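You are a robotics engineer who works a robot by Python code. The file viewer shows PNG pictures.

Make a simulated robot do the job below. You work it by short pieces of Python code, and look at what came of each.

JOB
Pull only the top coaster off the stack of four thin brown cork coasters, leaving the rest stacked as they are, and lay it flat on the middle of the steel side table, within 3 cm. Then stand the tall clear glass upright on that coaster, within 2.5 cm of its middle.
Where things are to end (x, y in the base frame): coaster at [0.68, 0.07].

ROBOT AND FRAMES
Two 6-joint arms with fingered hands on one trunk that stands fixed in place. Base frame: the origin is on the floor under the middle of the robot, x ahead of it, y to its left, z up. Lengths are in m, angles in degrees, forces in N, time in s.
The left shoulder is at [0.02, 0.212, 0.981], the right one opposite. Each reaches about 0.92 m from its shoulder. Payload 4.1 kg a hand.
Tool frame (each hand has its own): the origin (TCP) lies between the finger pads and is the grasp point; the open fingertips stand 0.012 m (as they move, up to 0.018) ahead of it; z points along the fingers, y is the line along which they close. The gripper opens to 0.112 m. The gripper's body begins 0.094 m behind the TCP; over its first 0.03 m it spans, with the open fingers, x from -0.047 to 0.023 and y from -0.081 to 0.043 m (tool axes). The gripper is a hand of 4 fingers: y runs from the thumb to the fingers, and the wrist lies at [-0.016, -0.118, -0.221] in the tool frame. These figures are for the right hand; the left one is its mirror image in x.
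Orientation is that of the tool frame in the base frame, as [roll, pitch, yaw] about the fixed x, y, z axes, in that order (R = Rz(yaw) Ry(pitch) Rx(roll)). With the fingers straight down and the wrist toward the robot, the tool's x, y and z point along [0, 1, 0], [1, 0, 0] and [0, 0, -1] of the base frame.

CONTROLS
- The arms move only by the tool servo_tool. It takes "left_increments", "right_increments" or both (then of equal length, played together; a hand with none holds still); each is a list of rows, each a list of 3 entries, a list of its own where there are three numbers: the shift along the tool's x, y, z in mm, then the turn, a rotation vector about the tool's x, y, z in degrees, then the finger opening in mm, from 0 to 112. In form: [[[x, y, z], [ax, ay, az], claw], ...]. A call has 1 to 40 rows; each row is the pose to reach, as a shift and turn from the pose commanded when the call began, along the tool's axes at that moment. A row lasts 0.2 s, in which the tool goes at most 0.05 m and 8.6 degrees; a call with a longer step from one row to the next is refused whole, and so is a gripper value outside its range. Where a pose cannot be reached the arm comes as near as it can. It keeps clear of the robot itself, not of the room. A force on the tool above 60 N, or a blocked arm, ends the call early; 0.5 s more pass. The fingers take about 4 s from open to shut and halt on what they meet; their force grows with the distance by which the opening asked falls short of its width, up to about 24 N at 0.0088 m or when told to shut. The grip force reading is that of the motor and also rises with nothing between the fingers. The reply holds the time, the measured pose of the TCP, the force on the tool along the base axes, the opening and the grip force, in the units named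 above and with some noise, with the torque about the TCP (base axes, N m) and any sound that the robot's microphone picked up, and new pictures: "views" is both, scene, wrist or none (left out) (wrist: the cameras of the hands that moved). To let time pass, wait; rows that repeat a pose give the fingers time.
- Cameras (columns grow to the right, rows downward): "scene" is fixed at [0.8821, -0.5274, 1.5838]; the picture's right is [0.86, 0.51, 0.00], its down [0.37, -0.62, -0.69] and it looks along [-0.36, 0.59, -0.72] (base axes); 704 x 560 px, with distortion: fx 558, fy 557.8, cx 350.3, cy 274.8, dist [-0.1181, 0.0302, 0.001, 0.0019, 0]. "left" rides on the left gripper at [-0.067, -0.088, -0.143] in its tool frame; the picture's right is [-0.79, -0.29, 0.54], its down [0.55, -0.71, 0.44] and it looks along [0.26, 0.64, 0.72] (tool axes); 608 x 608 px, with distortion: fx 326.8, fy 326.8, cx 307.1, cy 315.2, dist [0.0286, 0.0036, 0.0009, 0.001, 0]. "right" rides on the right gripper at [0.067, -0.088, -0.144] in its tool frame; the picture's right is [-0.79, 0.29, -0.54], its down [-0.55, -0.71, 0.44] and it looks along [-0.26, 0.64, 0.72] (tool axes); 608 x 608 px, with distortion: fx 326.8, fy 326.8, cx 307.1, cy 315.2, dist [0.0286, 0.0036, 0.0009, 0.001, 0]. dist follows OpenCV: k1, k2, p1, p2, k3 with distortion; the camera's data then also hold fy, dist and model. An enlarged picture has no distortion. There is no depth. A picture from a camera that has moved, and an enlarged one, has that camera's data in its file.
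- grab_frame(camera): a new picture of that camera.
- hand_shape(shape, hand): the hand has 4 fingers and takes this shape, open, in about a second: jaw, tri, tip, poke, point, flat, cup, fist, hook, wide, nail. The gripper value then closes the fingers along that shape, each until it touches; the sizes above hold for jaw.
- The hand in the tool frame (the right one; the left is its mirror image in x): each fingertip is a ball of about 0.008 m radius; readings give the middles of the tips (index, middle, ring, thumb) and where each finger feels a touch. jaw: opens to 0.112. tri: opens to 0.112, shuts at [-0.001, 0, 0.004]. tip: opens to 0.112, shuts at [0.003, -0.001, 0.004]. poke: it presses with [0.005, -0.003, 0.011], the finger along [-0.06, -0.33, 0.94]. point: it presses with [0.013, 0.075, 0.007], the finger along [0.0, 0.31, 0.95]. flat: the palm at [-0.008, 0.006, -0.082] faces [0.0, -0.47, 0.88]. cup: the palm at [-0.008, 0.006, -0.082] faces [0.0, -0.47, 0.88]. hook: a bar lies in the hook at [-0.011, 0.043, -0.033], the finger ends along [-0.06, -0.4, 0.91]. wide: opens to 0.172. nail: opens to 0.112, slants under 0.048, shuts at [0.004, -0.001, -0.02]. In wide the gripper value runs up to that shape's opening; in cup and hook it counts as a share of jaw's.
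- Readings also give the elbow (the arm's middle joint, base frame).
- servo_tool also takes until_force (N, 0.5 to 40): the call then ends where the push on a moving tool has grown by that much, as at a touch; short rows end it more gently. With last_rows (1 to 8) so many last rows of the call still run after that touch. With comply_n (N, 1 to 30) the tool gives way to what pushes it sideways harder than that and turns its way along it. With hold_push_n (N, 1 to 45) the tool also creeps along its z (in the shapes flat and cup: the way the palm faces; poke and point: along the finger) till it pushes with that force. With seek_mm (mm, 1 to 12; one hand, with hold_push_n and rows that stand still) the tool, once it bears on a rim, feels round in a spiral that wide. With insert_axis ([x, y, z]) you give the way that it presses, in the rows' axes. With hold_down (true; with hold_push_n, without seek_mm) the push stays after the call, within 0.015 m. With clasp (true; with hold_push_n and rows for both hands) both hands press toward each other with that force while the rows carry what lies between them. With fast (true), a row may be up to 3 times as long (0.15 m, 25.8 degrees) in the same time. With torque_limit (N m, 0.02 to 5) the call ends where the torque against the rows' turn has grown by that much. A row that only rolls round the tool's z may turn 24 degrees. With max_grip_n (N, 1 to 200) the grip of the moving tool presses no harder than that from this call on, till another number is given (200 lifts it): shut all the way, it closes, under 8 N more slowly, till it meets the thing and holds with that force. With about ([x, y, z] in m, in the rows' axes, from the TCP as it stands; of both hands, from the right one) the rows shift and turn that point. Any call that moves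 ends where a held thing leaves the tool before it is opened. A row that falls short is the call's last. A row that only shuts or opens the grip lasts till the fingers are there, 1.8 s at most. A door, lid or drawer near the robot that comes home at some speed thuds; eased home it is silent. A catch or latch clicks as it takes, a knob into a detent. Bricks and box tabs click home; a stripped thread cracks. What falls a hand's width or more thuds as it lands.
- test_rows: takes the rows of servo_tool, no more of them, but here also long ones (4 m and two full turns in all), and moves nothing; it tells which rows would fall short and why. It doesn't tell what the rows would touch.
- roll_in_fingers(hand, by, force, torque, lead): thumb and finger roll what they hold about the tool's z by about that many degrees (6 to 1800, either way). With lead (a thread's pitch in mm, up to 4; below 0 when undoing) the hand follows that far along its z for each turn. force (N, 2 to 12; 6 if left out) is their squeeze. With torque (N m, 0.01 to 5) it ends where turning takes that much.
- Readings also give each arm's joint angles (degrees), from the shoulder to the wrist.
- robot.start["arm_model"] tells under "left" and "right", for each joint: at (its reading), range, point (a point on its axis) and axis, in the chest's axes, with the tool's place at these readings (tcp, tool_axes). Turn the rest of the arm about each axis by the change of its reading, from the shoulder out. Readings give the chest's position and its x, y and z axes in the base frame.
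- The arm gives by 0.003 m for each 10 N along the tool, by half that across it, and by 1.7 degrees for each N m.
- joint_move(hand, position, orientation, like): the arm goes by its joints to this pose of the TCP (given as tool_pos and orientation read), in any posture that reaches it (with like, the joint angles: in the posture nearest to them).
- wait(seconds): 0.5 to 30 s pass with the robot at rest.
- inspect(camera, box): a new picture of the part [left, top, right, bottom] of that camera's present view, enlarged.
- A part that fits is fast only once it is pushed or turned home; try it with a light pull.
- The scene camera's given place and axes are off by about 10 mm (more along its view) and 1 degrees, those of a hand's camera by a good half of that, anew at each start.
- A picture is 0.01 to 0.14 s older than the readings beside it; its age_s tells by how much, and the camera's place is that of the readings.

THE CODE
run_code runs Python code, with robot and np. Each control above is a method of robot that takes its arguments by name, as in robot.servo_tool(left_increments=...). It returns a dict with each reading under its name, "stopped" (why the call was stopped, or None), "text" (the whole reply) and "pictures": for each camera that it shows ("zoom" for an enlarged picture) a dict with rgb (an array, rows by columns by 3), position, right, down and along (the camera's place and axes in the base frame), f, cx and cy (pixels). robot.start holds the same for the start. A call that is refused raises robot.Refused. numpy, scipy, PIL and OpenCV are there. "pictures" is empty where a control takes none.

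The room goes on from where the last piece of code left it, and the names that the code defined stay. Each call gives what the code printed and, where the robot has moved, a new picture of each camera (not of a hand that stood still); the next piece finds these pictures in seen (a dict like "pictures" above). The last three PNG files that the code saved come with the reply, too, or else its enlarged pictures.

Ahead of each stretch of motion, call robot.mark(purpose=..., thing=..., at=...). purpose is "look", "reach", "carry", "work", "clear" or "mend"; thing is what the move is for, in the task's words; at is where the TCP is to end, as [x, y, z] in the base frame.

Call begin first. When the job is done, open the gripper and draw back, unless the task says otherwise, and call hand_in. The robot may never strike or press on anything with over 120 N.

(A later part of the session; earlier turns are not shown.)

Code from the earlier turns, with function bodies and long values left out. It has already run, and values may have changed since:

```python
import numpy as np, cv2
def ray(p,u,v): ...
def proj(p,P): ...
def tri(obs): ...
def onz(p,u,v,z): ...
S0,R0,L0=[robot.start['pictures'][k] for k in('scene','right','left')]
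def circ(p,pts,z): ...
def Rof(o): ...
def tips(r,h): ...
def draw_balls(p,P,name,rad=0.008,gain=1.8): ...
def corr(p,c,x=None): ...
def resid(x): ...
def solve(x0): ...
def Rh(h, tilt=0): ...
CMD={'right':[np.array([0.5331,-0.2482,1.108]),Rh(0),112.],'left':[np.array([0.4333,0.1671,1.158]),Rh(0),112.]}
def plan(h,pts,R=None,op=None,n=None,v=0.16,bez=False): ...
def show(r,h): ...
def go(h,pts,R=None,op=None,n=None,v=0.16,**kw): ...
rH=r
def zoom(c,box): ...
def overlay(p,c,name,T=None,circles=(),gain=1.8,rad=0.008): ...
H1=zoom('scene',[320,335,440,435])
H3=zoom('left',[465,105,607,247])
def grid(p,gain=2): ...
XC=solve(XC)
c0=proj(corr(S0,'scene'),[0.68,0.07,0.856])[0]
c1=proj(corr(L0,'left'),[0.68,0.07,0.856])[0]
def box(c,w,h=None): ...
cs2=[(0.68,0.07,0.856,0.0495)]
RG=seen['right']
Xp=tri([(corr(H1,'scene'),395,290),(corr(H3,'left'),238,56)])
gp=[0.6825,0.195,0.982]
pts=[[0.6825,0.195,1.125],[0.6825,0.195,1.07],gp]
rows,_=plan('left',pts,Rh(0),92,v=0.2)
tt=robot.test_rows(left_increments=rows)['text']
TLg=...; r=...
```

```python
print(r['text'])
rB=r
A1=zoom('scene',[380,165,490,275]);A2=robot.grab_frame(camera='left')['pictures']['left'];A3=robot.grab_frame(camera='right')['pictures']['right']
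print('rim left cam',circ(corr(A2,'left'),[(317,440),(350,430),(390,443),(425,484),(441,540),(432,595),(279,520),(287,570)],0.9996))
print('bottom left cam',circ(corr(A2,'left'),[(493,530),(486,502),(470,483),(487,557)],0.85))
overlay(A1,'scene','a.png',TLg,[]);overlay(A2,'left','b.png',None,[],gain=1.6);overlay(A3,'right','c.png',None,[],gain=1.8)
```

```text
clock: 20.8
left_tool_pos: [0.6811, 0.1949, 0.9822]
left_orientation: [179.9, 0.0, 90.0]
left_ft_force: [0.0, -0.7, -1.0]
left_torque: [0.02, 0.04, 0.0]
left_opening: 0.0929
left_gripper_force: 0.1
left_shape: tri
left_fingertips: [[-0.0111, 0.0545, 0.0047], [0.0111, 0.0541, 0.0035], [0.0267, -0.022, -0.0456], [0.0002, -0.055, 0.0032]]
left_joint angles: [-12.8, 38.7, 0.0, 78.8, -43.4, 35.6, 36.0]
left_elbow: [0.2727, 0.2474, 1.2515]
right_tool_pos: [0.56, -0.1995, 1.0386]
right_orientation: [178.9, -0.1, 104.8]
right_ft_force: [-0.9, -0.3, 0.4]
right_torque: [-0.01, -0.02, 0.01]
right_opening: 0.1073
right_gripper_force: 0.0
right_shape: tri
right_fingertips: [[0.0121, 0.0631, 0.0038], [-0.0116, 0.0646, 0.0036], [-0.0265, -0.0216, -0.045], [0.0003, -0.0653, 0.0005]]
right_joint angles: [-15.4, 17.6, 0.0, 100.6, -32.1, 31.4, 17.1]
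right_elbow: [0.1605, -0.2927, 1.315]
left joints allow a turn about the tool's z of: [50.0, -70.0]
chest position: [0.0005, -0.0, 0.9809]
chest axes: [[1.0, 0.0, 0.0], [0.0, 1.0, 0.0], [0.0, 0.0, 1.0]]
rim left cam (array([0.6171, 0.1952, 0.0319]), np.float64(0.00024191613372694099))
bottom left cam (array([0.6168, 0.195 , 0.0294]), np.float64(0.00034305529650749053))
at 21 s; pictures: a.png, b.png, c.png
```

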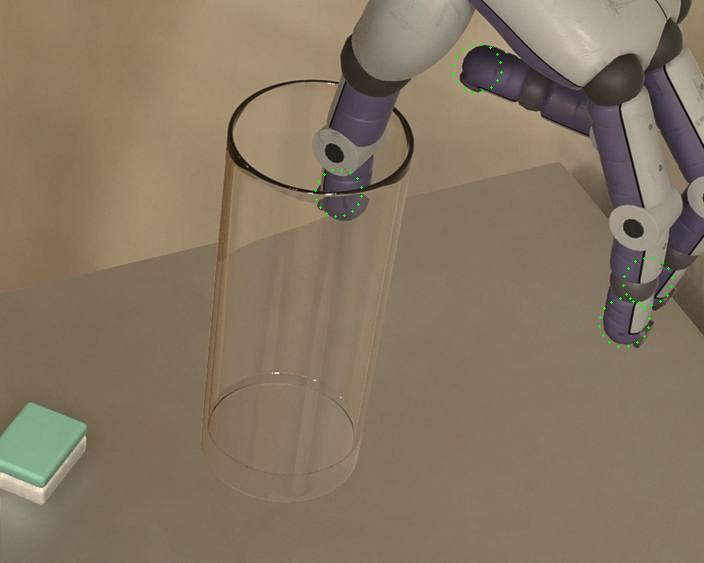

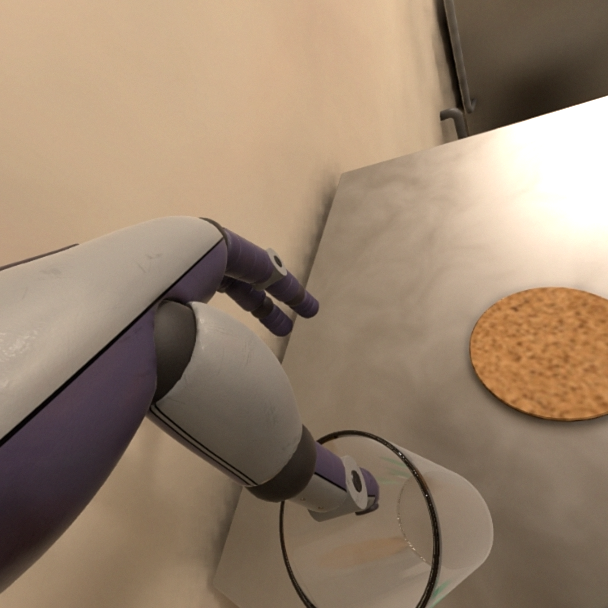

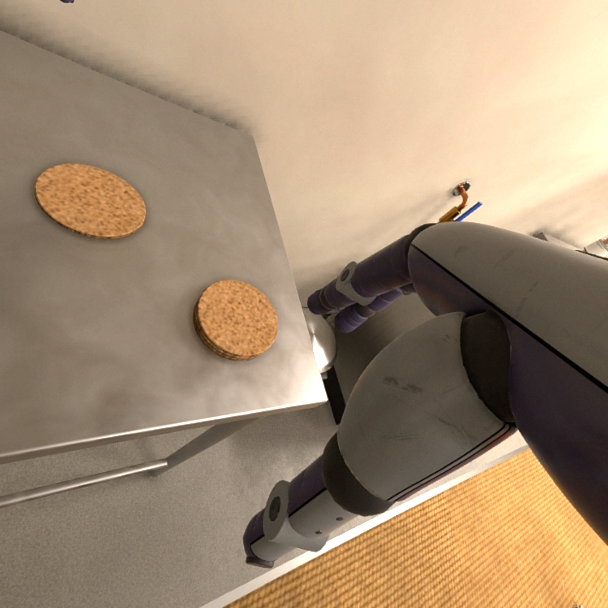

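```python
robot.mark(purpose='mend',thing='tall clear glass',at=[0.617,0.195,1.028])
r=go('left',[[0.6825,0.195,1.04],[0.665,0.195,1.04],[0.618,0.195,1.028]],v=0.12)
TLg=tips(r,'left');print(TLg)
gc=[(0.617,0.195,0.9996,0.032),(0.617,0.195,0.85,0.0296)]
cg=proj(corr(S0,'scene'),[0.617,0.195,0.98])[0]
overlay(zoom('scene',box(cg,80,75)),'scene','a.png',TLg,gc);overlay(zoom('left',[200,250,450,520]),'left','c.png',TLg[[0,1,3]],gc,gain=1.8)
```

```text
stopped: None t 22.7
  left_tool_pos [0.6173, 0.1952, 1.0275]
  left_orientation [179.9, 0.0, 90.0]
  left_ft_force [0.0, -0.2, 0.2]
  left_torque [0.01, -0.03, 0.01]
  left_opening 0.093
  left_gripper_force 0.2
  left_shape tri
  left_fingertips [[-0.0111, 0.0545, 0.0047], [0.0111, 0.0541, 0.0035], [0.027, -0.0226, -0.0454], [0.0002, -0.055, 0.0032]]
  left_joint angles [-16.0, 26.8, 0.0, 92.0, -46.0, 36.6, 41.1]
  left joints allow a turn about the tool's z of [70.0, -90.0]
[[0.6718 0.1841 1.0229]
 [0.6714 0.2063 1.0241]
 [0.5946 0.2222 1.0729]
 [0.5623 0.1954 1.0242]]
at 23 s; pictures: scene, left, a.png, c.png
```

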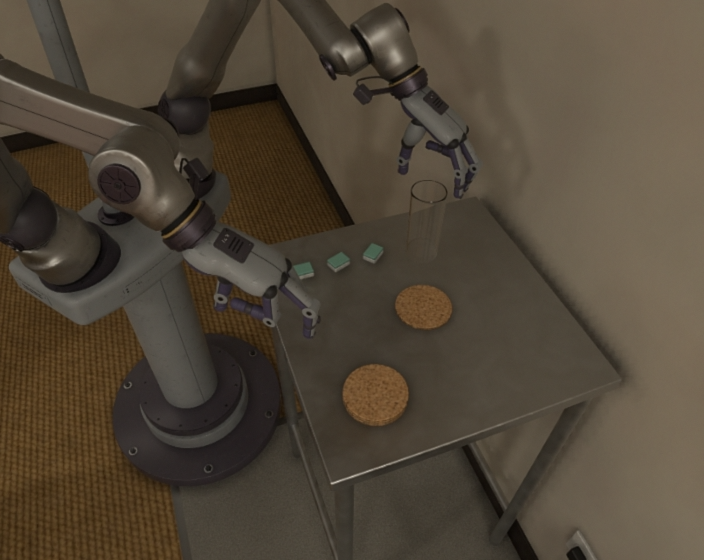

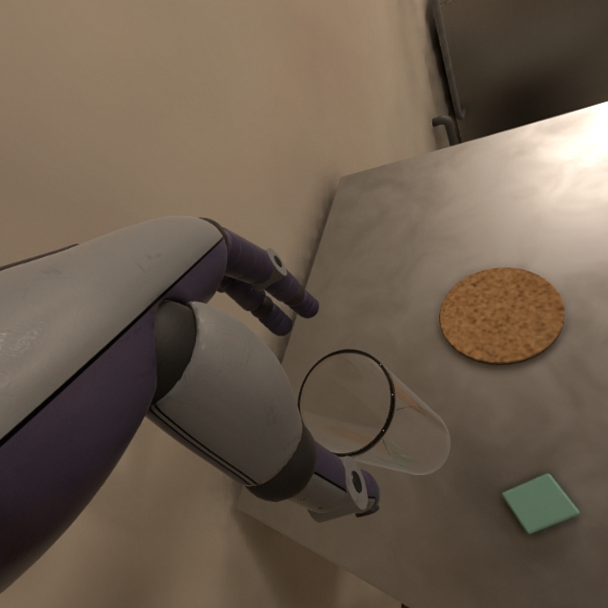

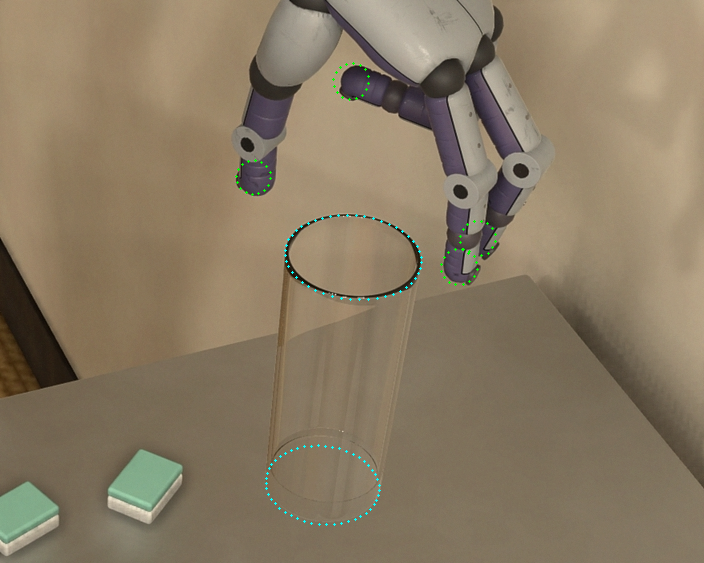

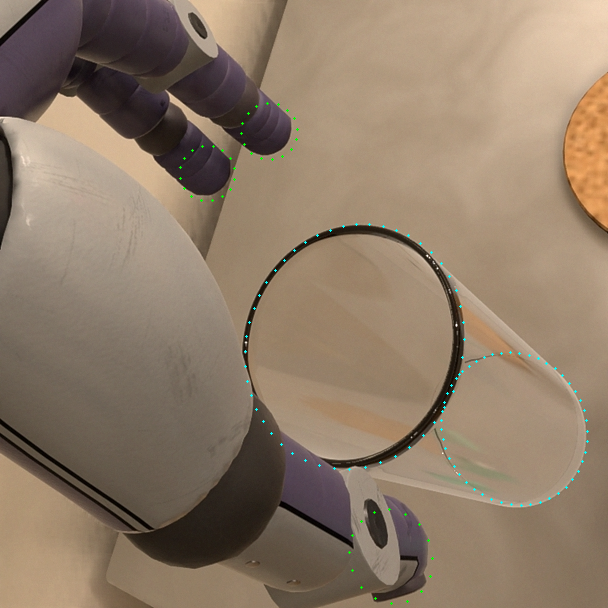

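```python
robot.mark(purpose='reach',thing='tall clear glass',at=[0.617,0.195,0.981])
rows,new=plan('left',[[0.6172,0.195,0.981]],None,82,n=5)
rows+=[[rows[-1][0],rows[-1][1],50.]]
r=robot.servo_tool(left_increments=rows,max_grip_n=13);new[2]=50.;CMD['left']=new;show(r,'left')
TLg=tips(r,'left');print(TLg)
overlay(zoom('scene',box(cg,80,75)),'scene','a.png',TLg,gc);overlay(zoom('left',[200,250,450,520]),'left','c.png',TLg[[0,1,3]],gc,gain=1.8)
```

```text
stopped: None t 25.4
  left_tool_pos [0.6164, 0.1936, 0.9812]
  left_orientation [179.8, 0.0, 90.0]
  left_ft_force [-0.1, 0.5, -0.8]
  left_torque [0.02, -0.02, 0.02]
  left_opening 0.0544
  left_gripper_force 12.5
  left_shape tri
  left_fingertips [[-0.0086, 0.0333, 0.0039], [0.0116, 0.0339, 0.0041], [0.0272, -0.024, -0.055], [0.0, -0.0376, 0.0029]]
  left_touch [[-0.0089, 0.0291, 0.0043], [0.0087, 0.0285, 0.0035], None, [-0.0009, -0.0318, 0.0026]]
  left_joint angles [-13.2, 28.1, 0.0, 99.9, -56.4, 29.0, 51.6]
  left joints allow a turn about the tool's z of [0.0, -100.0]
[[0.6497 0.185  0.9774]
 [0.6503 0.2052 0.9772]
 [0.5922 0.2208 1.0361]
 [0.5788 0.1936 0.9782]]
at 25 s; pictures: scene, left, a.png, c.png
```

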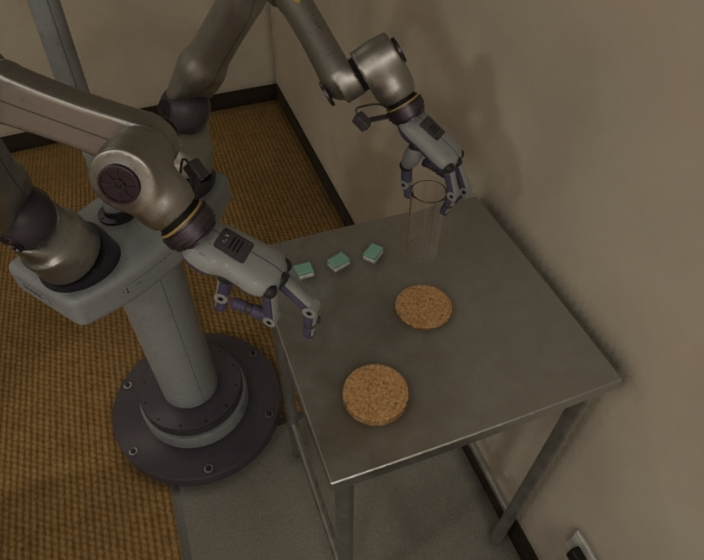

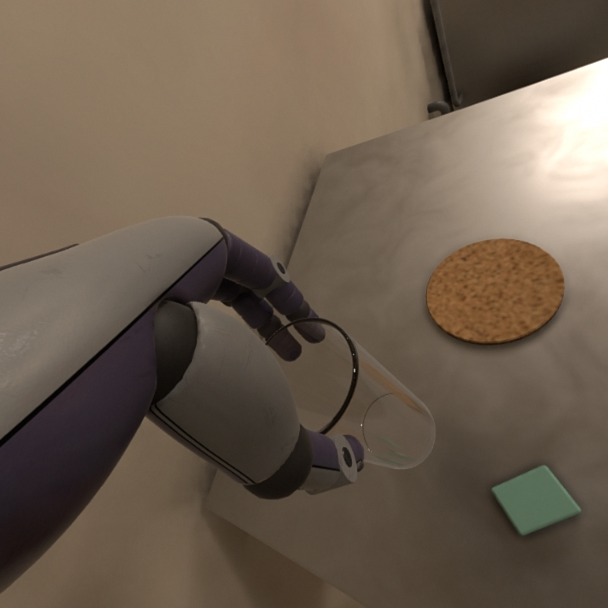

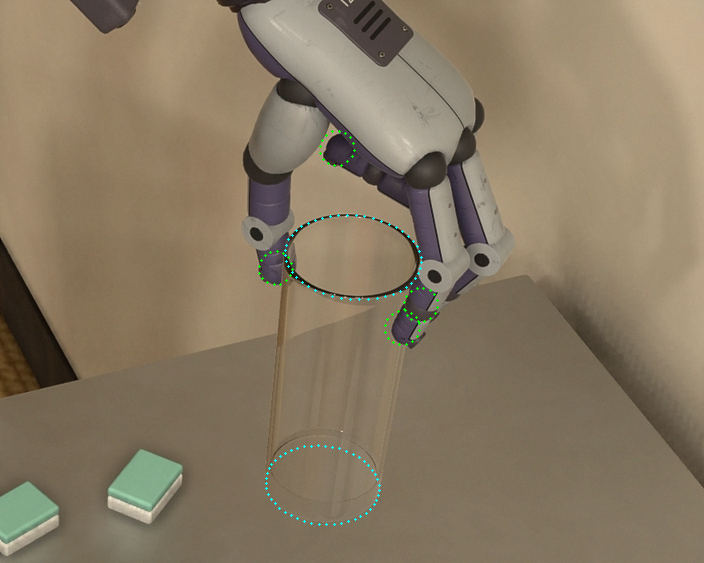

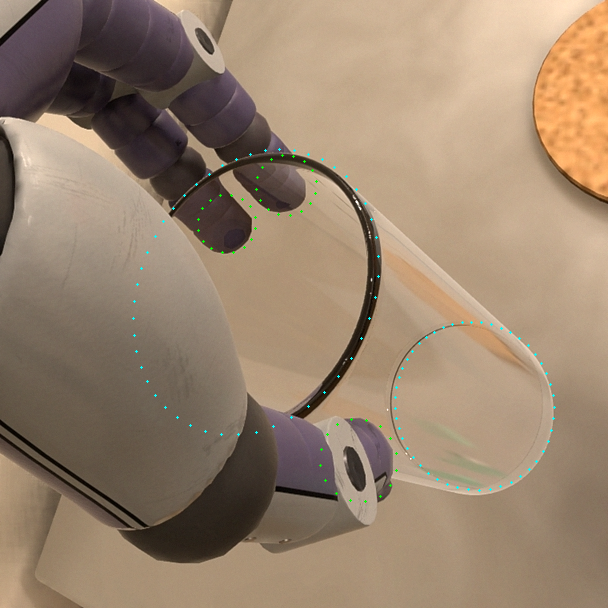

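```python
robot.mark(purpose='carry',thing='tall clear glass',at=[0.681,0.07,0.987])
r=go('left',[[0.6172,0.195,1.003],[0.620,0.190,1.012]],n=4)
TLg=tips(r,'left')
d=np.array(r['left_tool_pos'])-[0.6164,0.1940,0.9812]
gc=[(0.6165+d[0],0.195+d[1],0.9996+d[2],0.032),(0.6165+d[0],0.195+d[1],0.85+d[2],0.0296)]+cs2
cg=proj(corr(S0,'scene'),[0.65,0.14,0.94])[0]
overlay(zoom('scene',box(cg,100,95)),'scene','a.png',None,gc);overlay(zoom('left',[240,210,580,500]),'left','c.png',None,gc,gain=1.8)
```

```text
stopped: None t 26.7
  left_tool_pos [0.6189, 0.1891, 1.0112]
  left_orientation [179.9, 0.0, 90.0]
  left_ft_force [0.0, 0.3, -2.7]
  left_torque [-0.02, 0.02, -0.01]
  left_opening 0.0543
  left_gripper_force 11.8
  left_shape tri
  left_fingertips [[-0.0089, 0.0351, 0.0039], [0.0116, 0.0339, 0.0041], [0.0277, -0.0235, -0.063], [0.0, -0.0376, 0.0029]]
  left_touch [[-0.0095, 0.0294, 0.0042], [0.0092, 0.0286, 0.0036], None, [-0.0002, -0.0319, 0.0028]]
  left_joint angles [-15.6, 27.7, 0.0, 94.3, -49.2, 34.2, 44.8]
  left joints allow a turn about the tool's z of [80.0, -90.0]
at 27 s; pictures: scene, left, a.png, c.png
```

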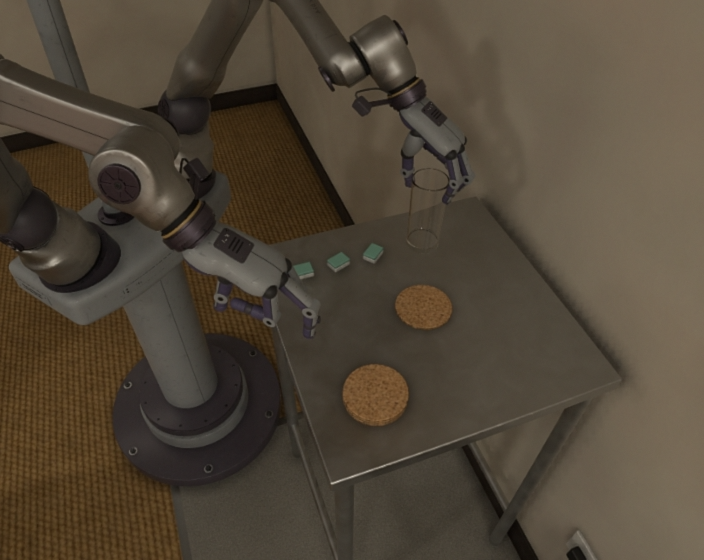

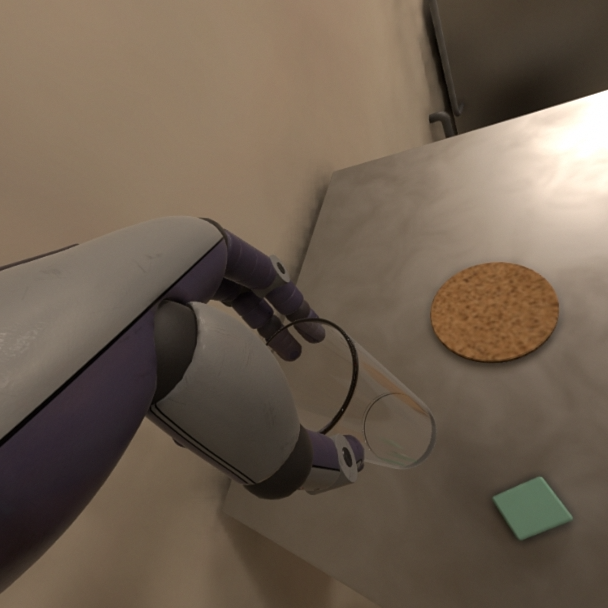

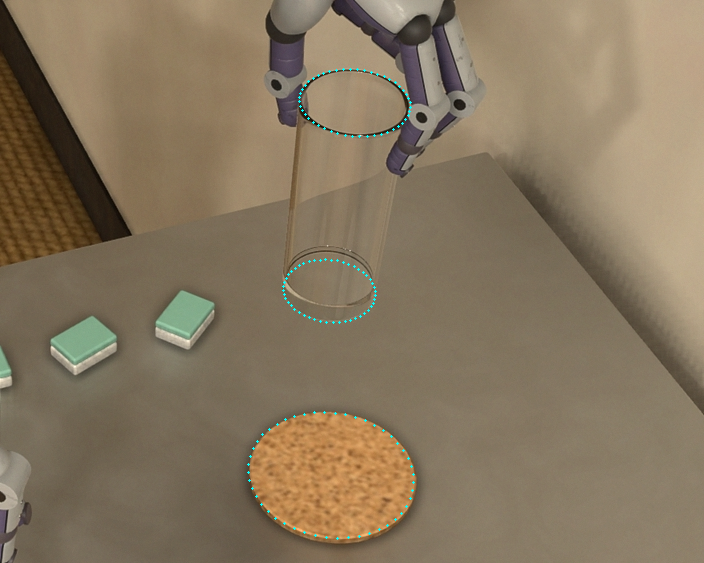

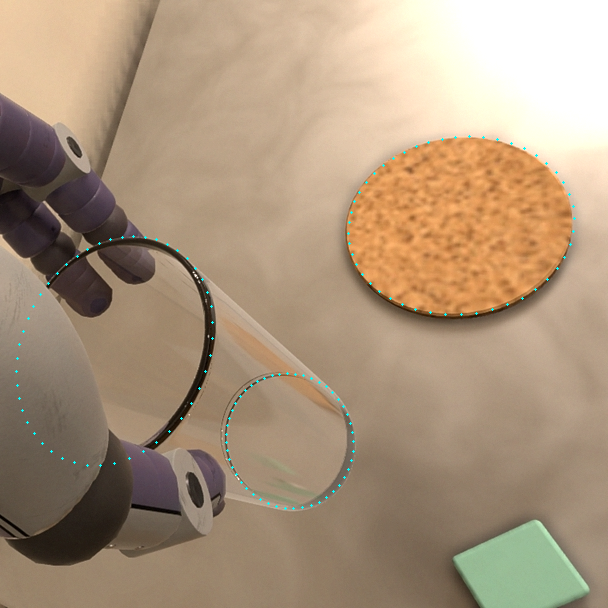

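```python
pts=[[0.645,0.14,1.02],[0.681,0.0705,1.02],[0.681,0.0705,0.995]]
rows,_=plan('left',pts,v=0.13)
tt=robot.test_rows(left_increments=rows)['text'];print(tt)
if 'every row is in reach' in tt:
    r=go('left',pts,v=0.13)
d=np.array(r['left_tool_pos'])-[0.6164,0.1940,0.9812]
gc=[(0.6165+d[0],0.195+d[1],0.9996+d[2],0.032),(0.6165+d[0],0.195+d[1],0.85+d[2],0.0296)]+cs2
cg=proj(corr(S0,'scene'),[0.68,0.07,0.93])[0]
overlay(zoom('scene',box(cg,85,80)),'scene','a.png',None,gc);overlay(zoom('left',[240,280,480,520]),'left','c.png',None,gc,gain=1.8)
```

```text
every row is in reach
left fingertips at the last pose, as now bent (base frame): [[0.715, 0.062, 0.991], [0.714, 0.082, 0.991], [0.656, 0.099, 1.058], [0.642, 0.071, 0.992]]
stopped: None t 29.0
  left_tool_pos [0.6797, 0.0694, 0.9943]
  left_orientation [-180.0, 0.0, 90.0]
  left_ft_force [-0.4, 0.6, -3.9]
  left_torque [-0.02, -0.03, 0.0]
  left_opening 0.0543
  left_gripper_force 11.7
  left_shape tri
  left_fingertips [[-0.0085, 0.034, 0.0046], [0.0116, 0.0339, 0.0041], [0.0277, -0.0235, -0.063], [0.0, -0.0376, 0.0029]]
  left_touch [[-0.0082, 0.0294, 0.0045], [0.0094, 0.0288, 0.0041], None, [-0.0007, -0.0323, 0.0028]]
  left_joint angles [-24.3, 45.0, 0.0, 73.1, -47.4, 42.5, 48.0]
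  left joints allow a turn about the tool's z of [50.0, -50.0]
at 29 s; pictures: scene, left, a.png, c.png
```

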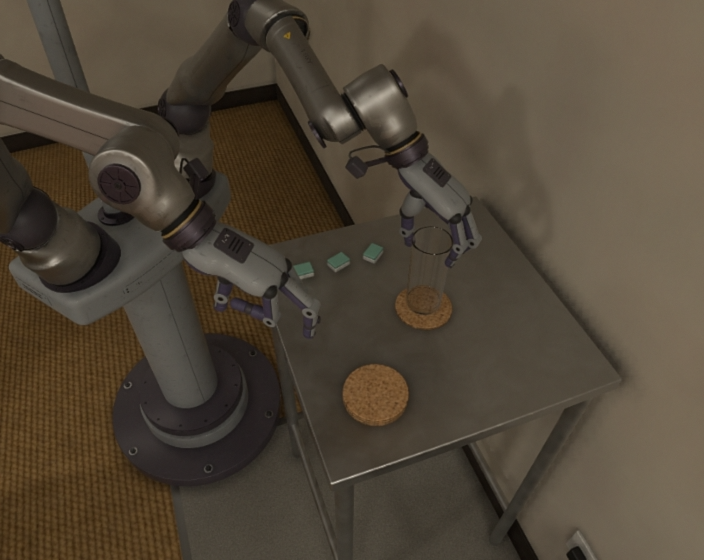

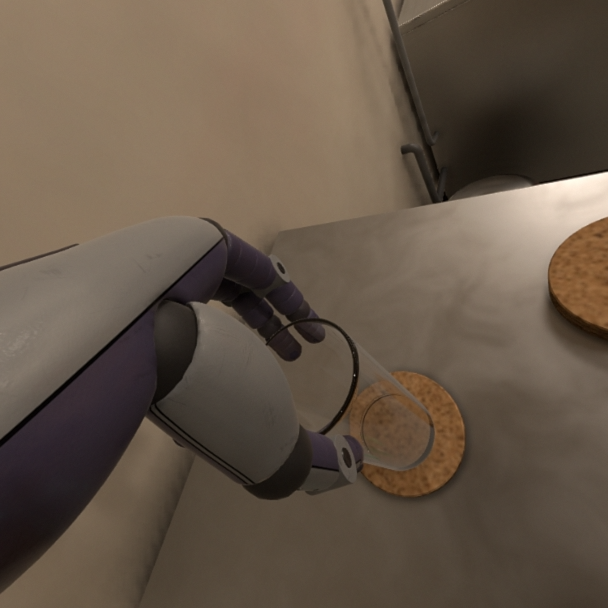

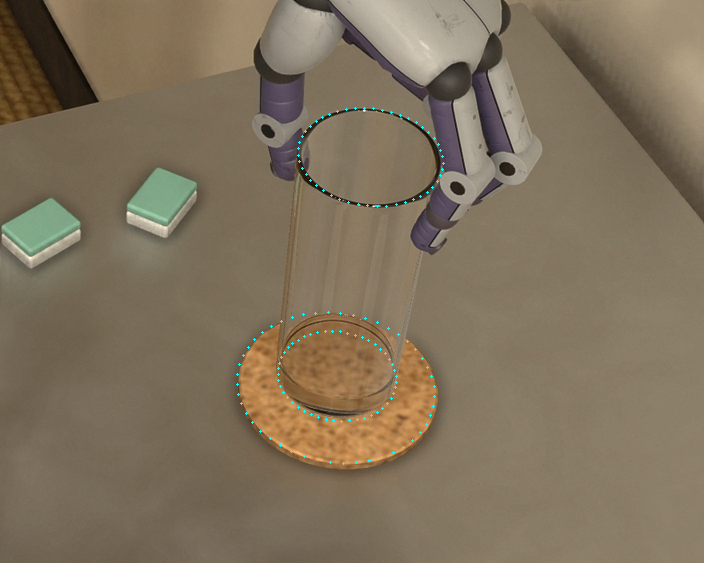

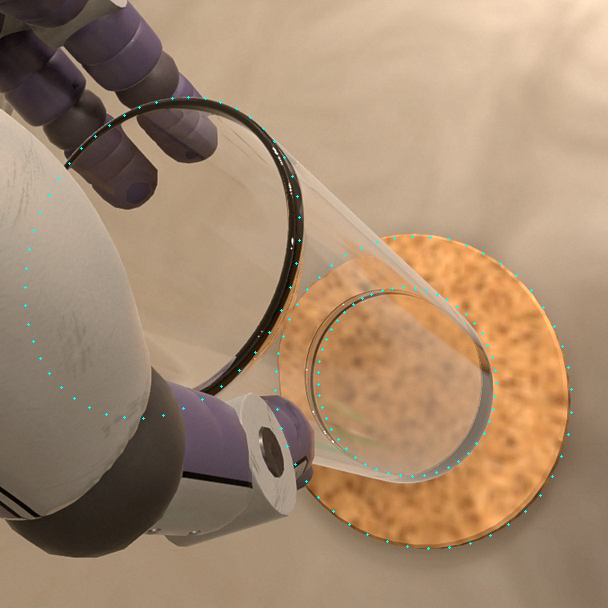

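```python
r=go('left',[[0.6818,0.0705,0.9845]],n=6,until_force=3.5)
```

```text
stopped: stopped in row 6 (left hand): the force on the tool changed by as much as was asked; the commanded pose now lies on the row's line, as far along as the tool got t 30.8
  left_tool_pos [0.6818, 0.0715, 0.9869]
  left_orientation [179.9, 0.0, 90.0]
  left_ft_force [0.2, -0.4, -0.5]
  left_torque [0.02, -0.03, 0.01]
  left_opening 0.0543
  left_gripper_force 11.8
  left_shape tri
  left_fingertips [[-0.0085, 0.034, 0.0046], [0.011, 0.0328, 0.0041], [0.0277, -0.0235, -0.063], [-0.0015, -0.0383, 0.0032]]
  left_touch [[-0.0095, 0.0286, 0.0039], [0.0088, 0.0278, 0.0044], None, [-0.001, -0.0335, 0.0034]]
  left_joint angles [-23.9, 45.3, 0.0, 73.9, -48.3, 41.5, 49.0]
  left joints allow a turn about the tool's z of [60.0, -50.0]
 * stopped in row 6 (left hand) the force on the tool changed by as much as was asked; the commanded pose now lies on the row's line, as far along as the tool got
at 31 s; pictures: scene, left
```

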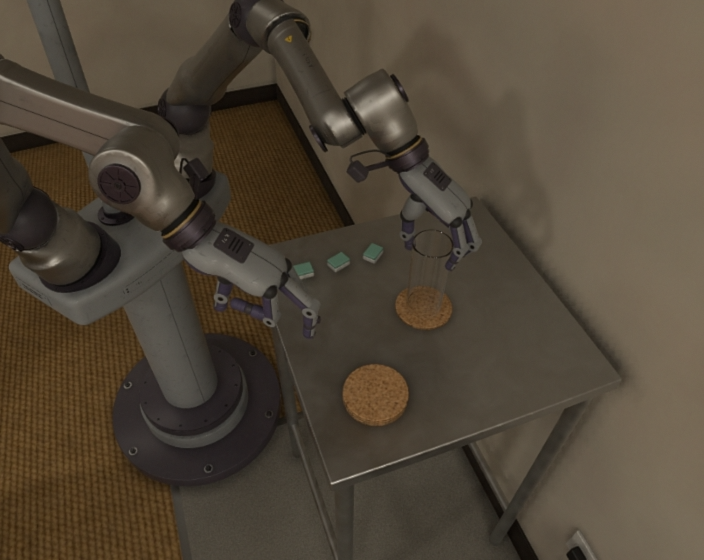

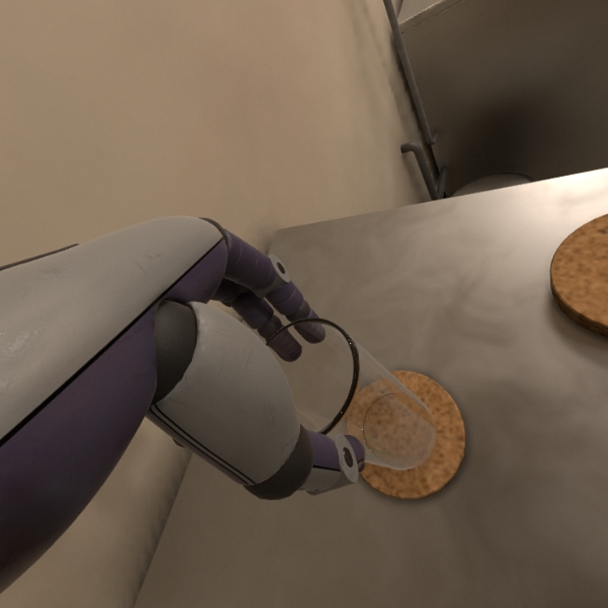

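```python
end=[0.54,0.17,1.13]
robot.mark(purpose='clear',thing='tall clear glass',at=end)
r=robot.servo_tool(left_increments=[[[0,0,0],[0,0,0],92.]]);CMD['left'][2]=92.;show(r,'left')
if r['left_opening']>0.08 and not r.get('left_touch'):
    p=CMD['left'][0]
    r=go('left',[[p[0],p[1],1.07],[p[0],p[1],1.12],end],op=112,v=0.2)
gc=[(0.6812,0.0712,1.0056,0.032),(0.6812,0.0712,0.856,0.0296)]+cs2
E1=zoom('scene',box(cg,70,65));overlay(E1,'scene','a.png',None,gc)
E2=zoom('scene',[326,345,426,445]);overlay(E2,'scene','b.png',None,[(XC[18],XC[19],0.8676,XC[20]),(XC[18],XC[19],XC[22],XC[20])])
E3=zoom('right',[0,0,260,260]);overlay(E3,'right','c.png',None,gc)
```

```text
stopped: None t 32.2
  left_tool_pos [0.6818, 0.0714, 0.9869]
  left_orientation [179.9, 0.0, 90.0]
  left_ft_force [-0.3, 0.7, -0.8]
  left_mean force [0.07, -0.03, -0.46]
  left_torque [0.03, 0.01, -0.01]
  left_opening 0.0925
  left_gripper_force 0.2
  left_shape tri
  left_fingertips [[-0.011, 0.0534, 0.0052], [0.0113, 0.0538, 0.0053], [0.027, -0.022, -0.046], [-0.0002, -0.0547, 0.0033]]
  left_joint angles [-23.9, 45.3, 0.0, 73.9, -48.3, 41.5, 49.0]
  left joints allow a turn about the tool's z of [60.0, -50.0]
stopped: None t 34.5
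  left_tool_pos [0.5394, 0.1706, 1.1306]
  left_orientation [179.8, 0.0, 90.0]
  left_ft_force [0.3, 0.4, -0.1]
  left_torque [-0.02, -0.03, -0.02]
  left_opening 0.1116
  left_gripper_force 0.0
  left_shape tri
  left_fingertips [[-0.0119, 0.063, 0.0034], [0.0107, 0.0636, 0.0041], [0.0268, -0.0225, -0.0446], [0.0, -0.0649, 0.0016]]
  left_joint angles [-27.0, 15.4, 0.0, 91.8, -41.1, 51.9, 40.3]
  left joints allow a turn about the tool's z of [90.0, -90.0]
at 35 s; pictures: scene, left, a.png, b.png, c.png
```

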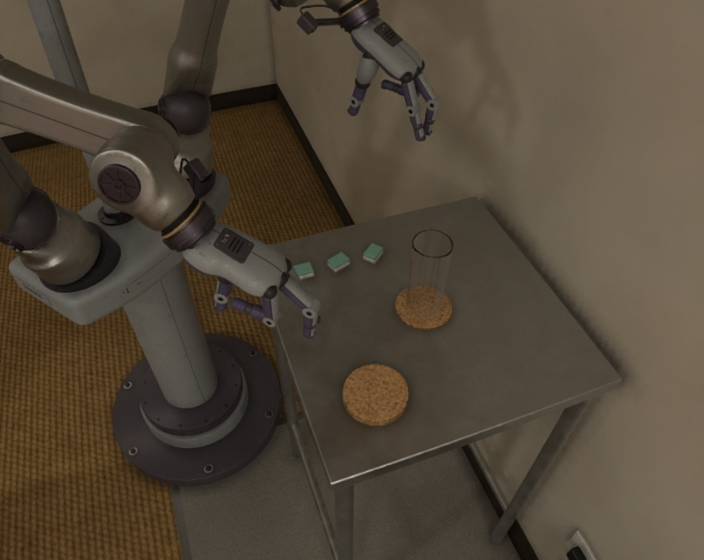

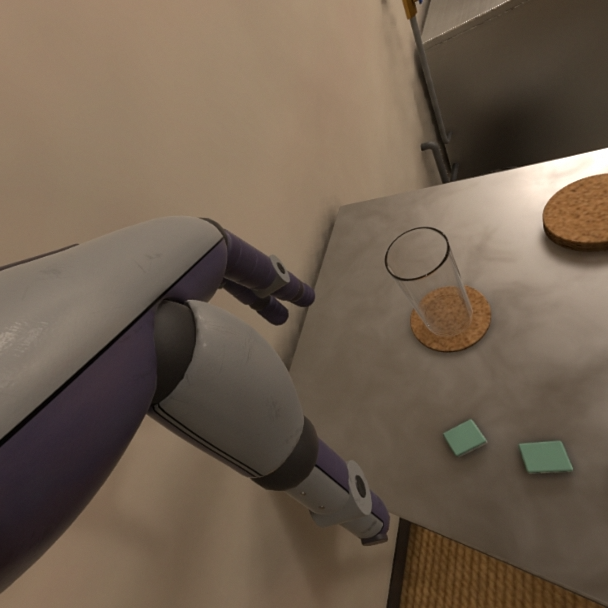

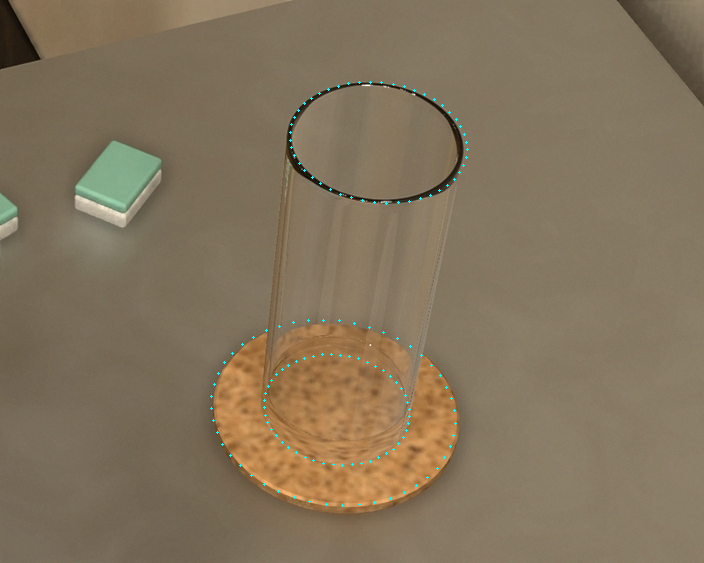

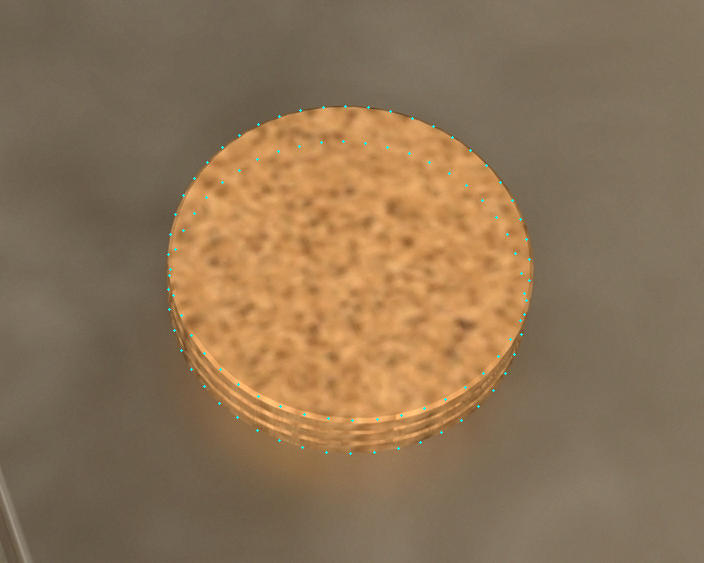

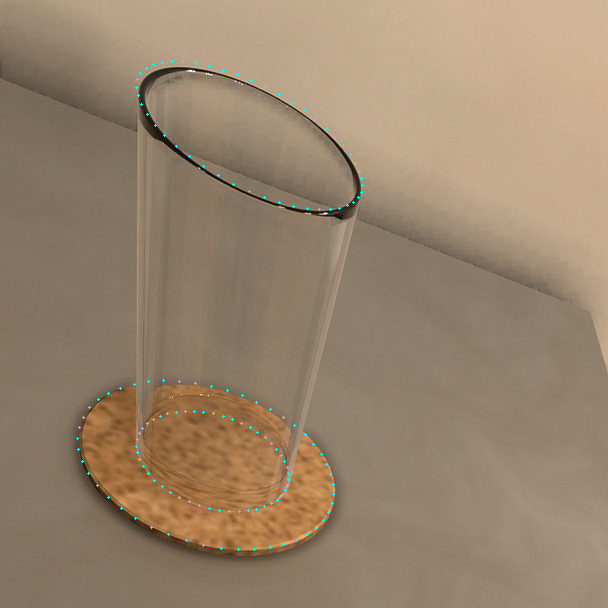

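Request:
hand_in()

```text
Handed in.
```

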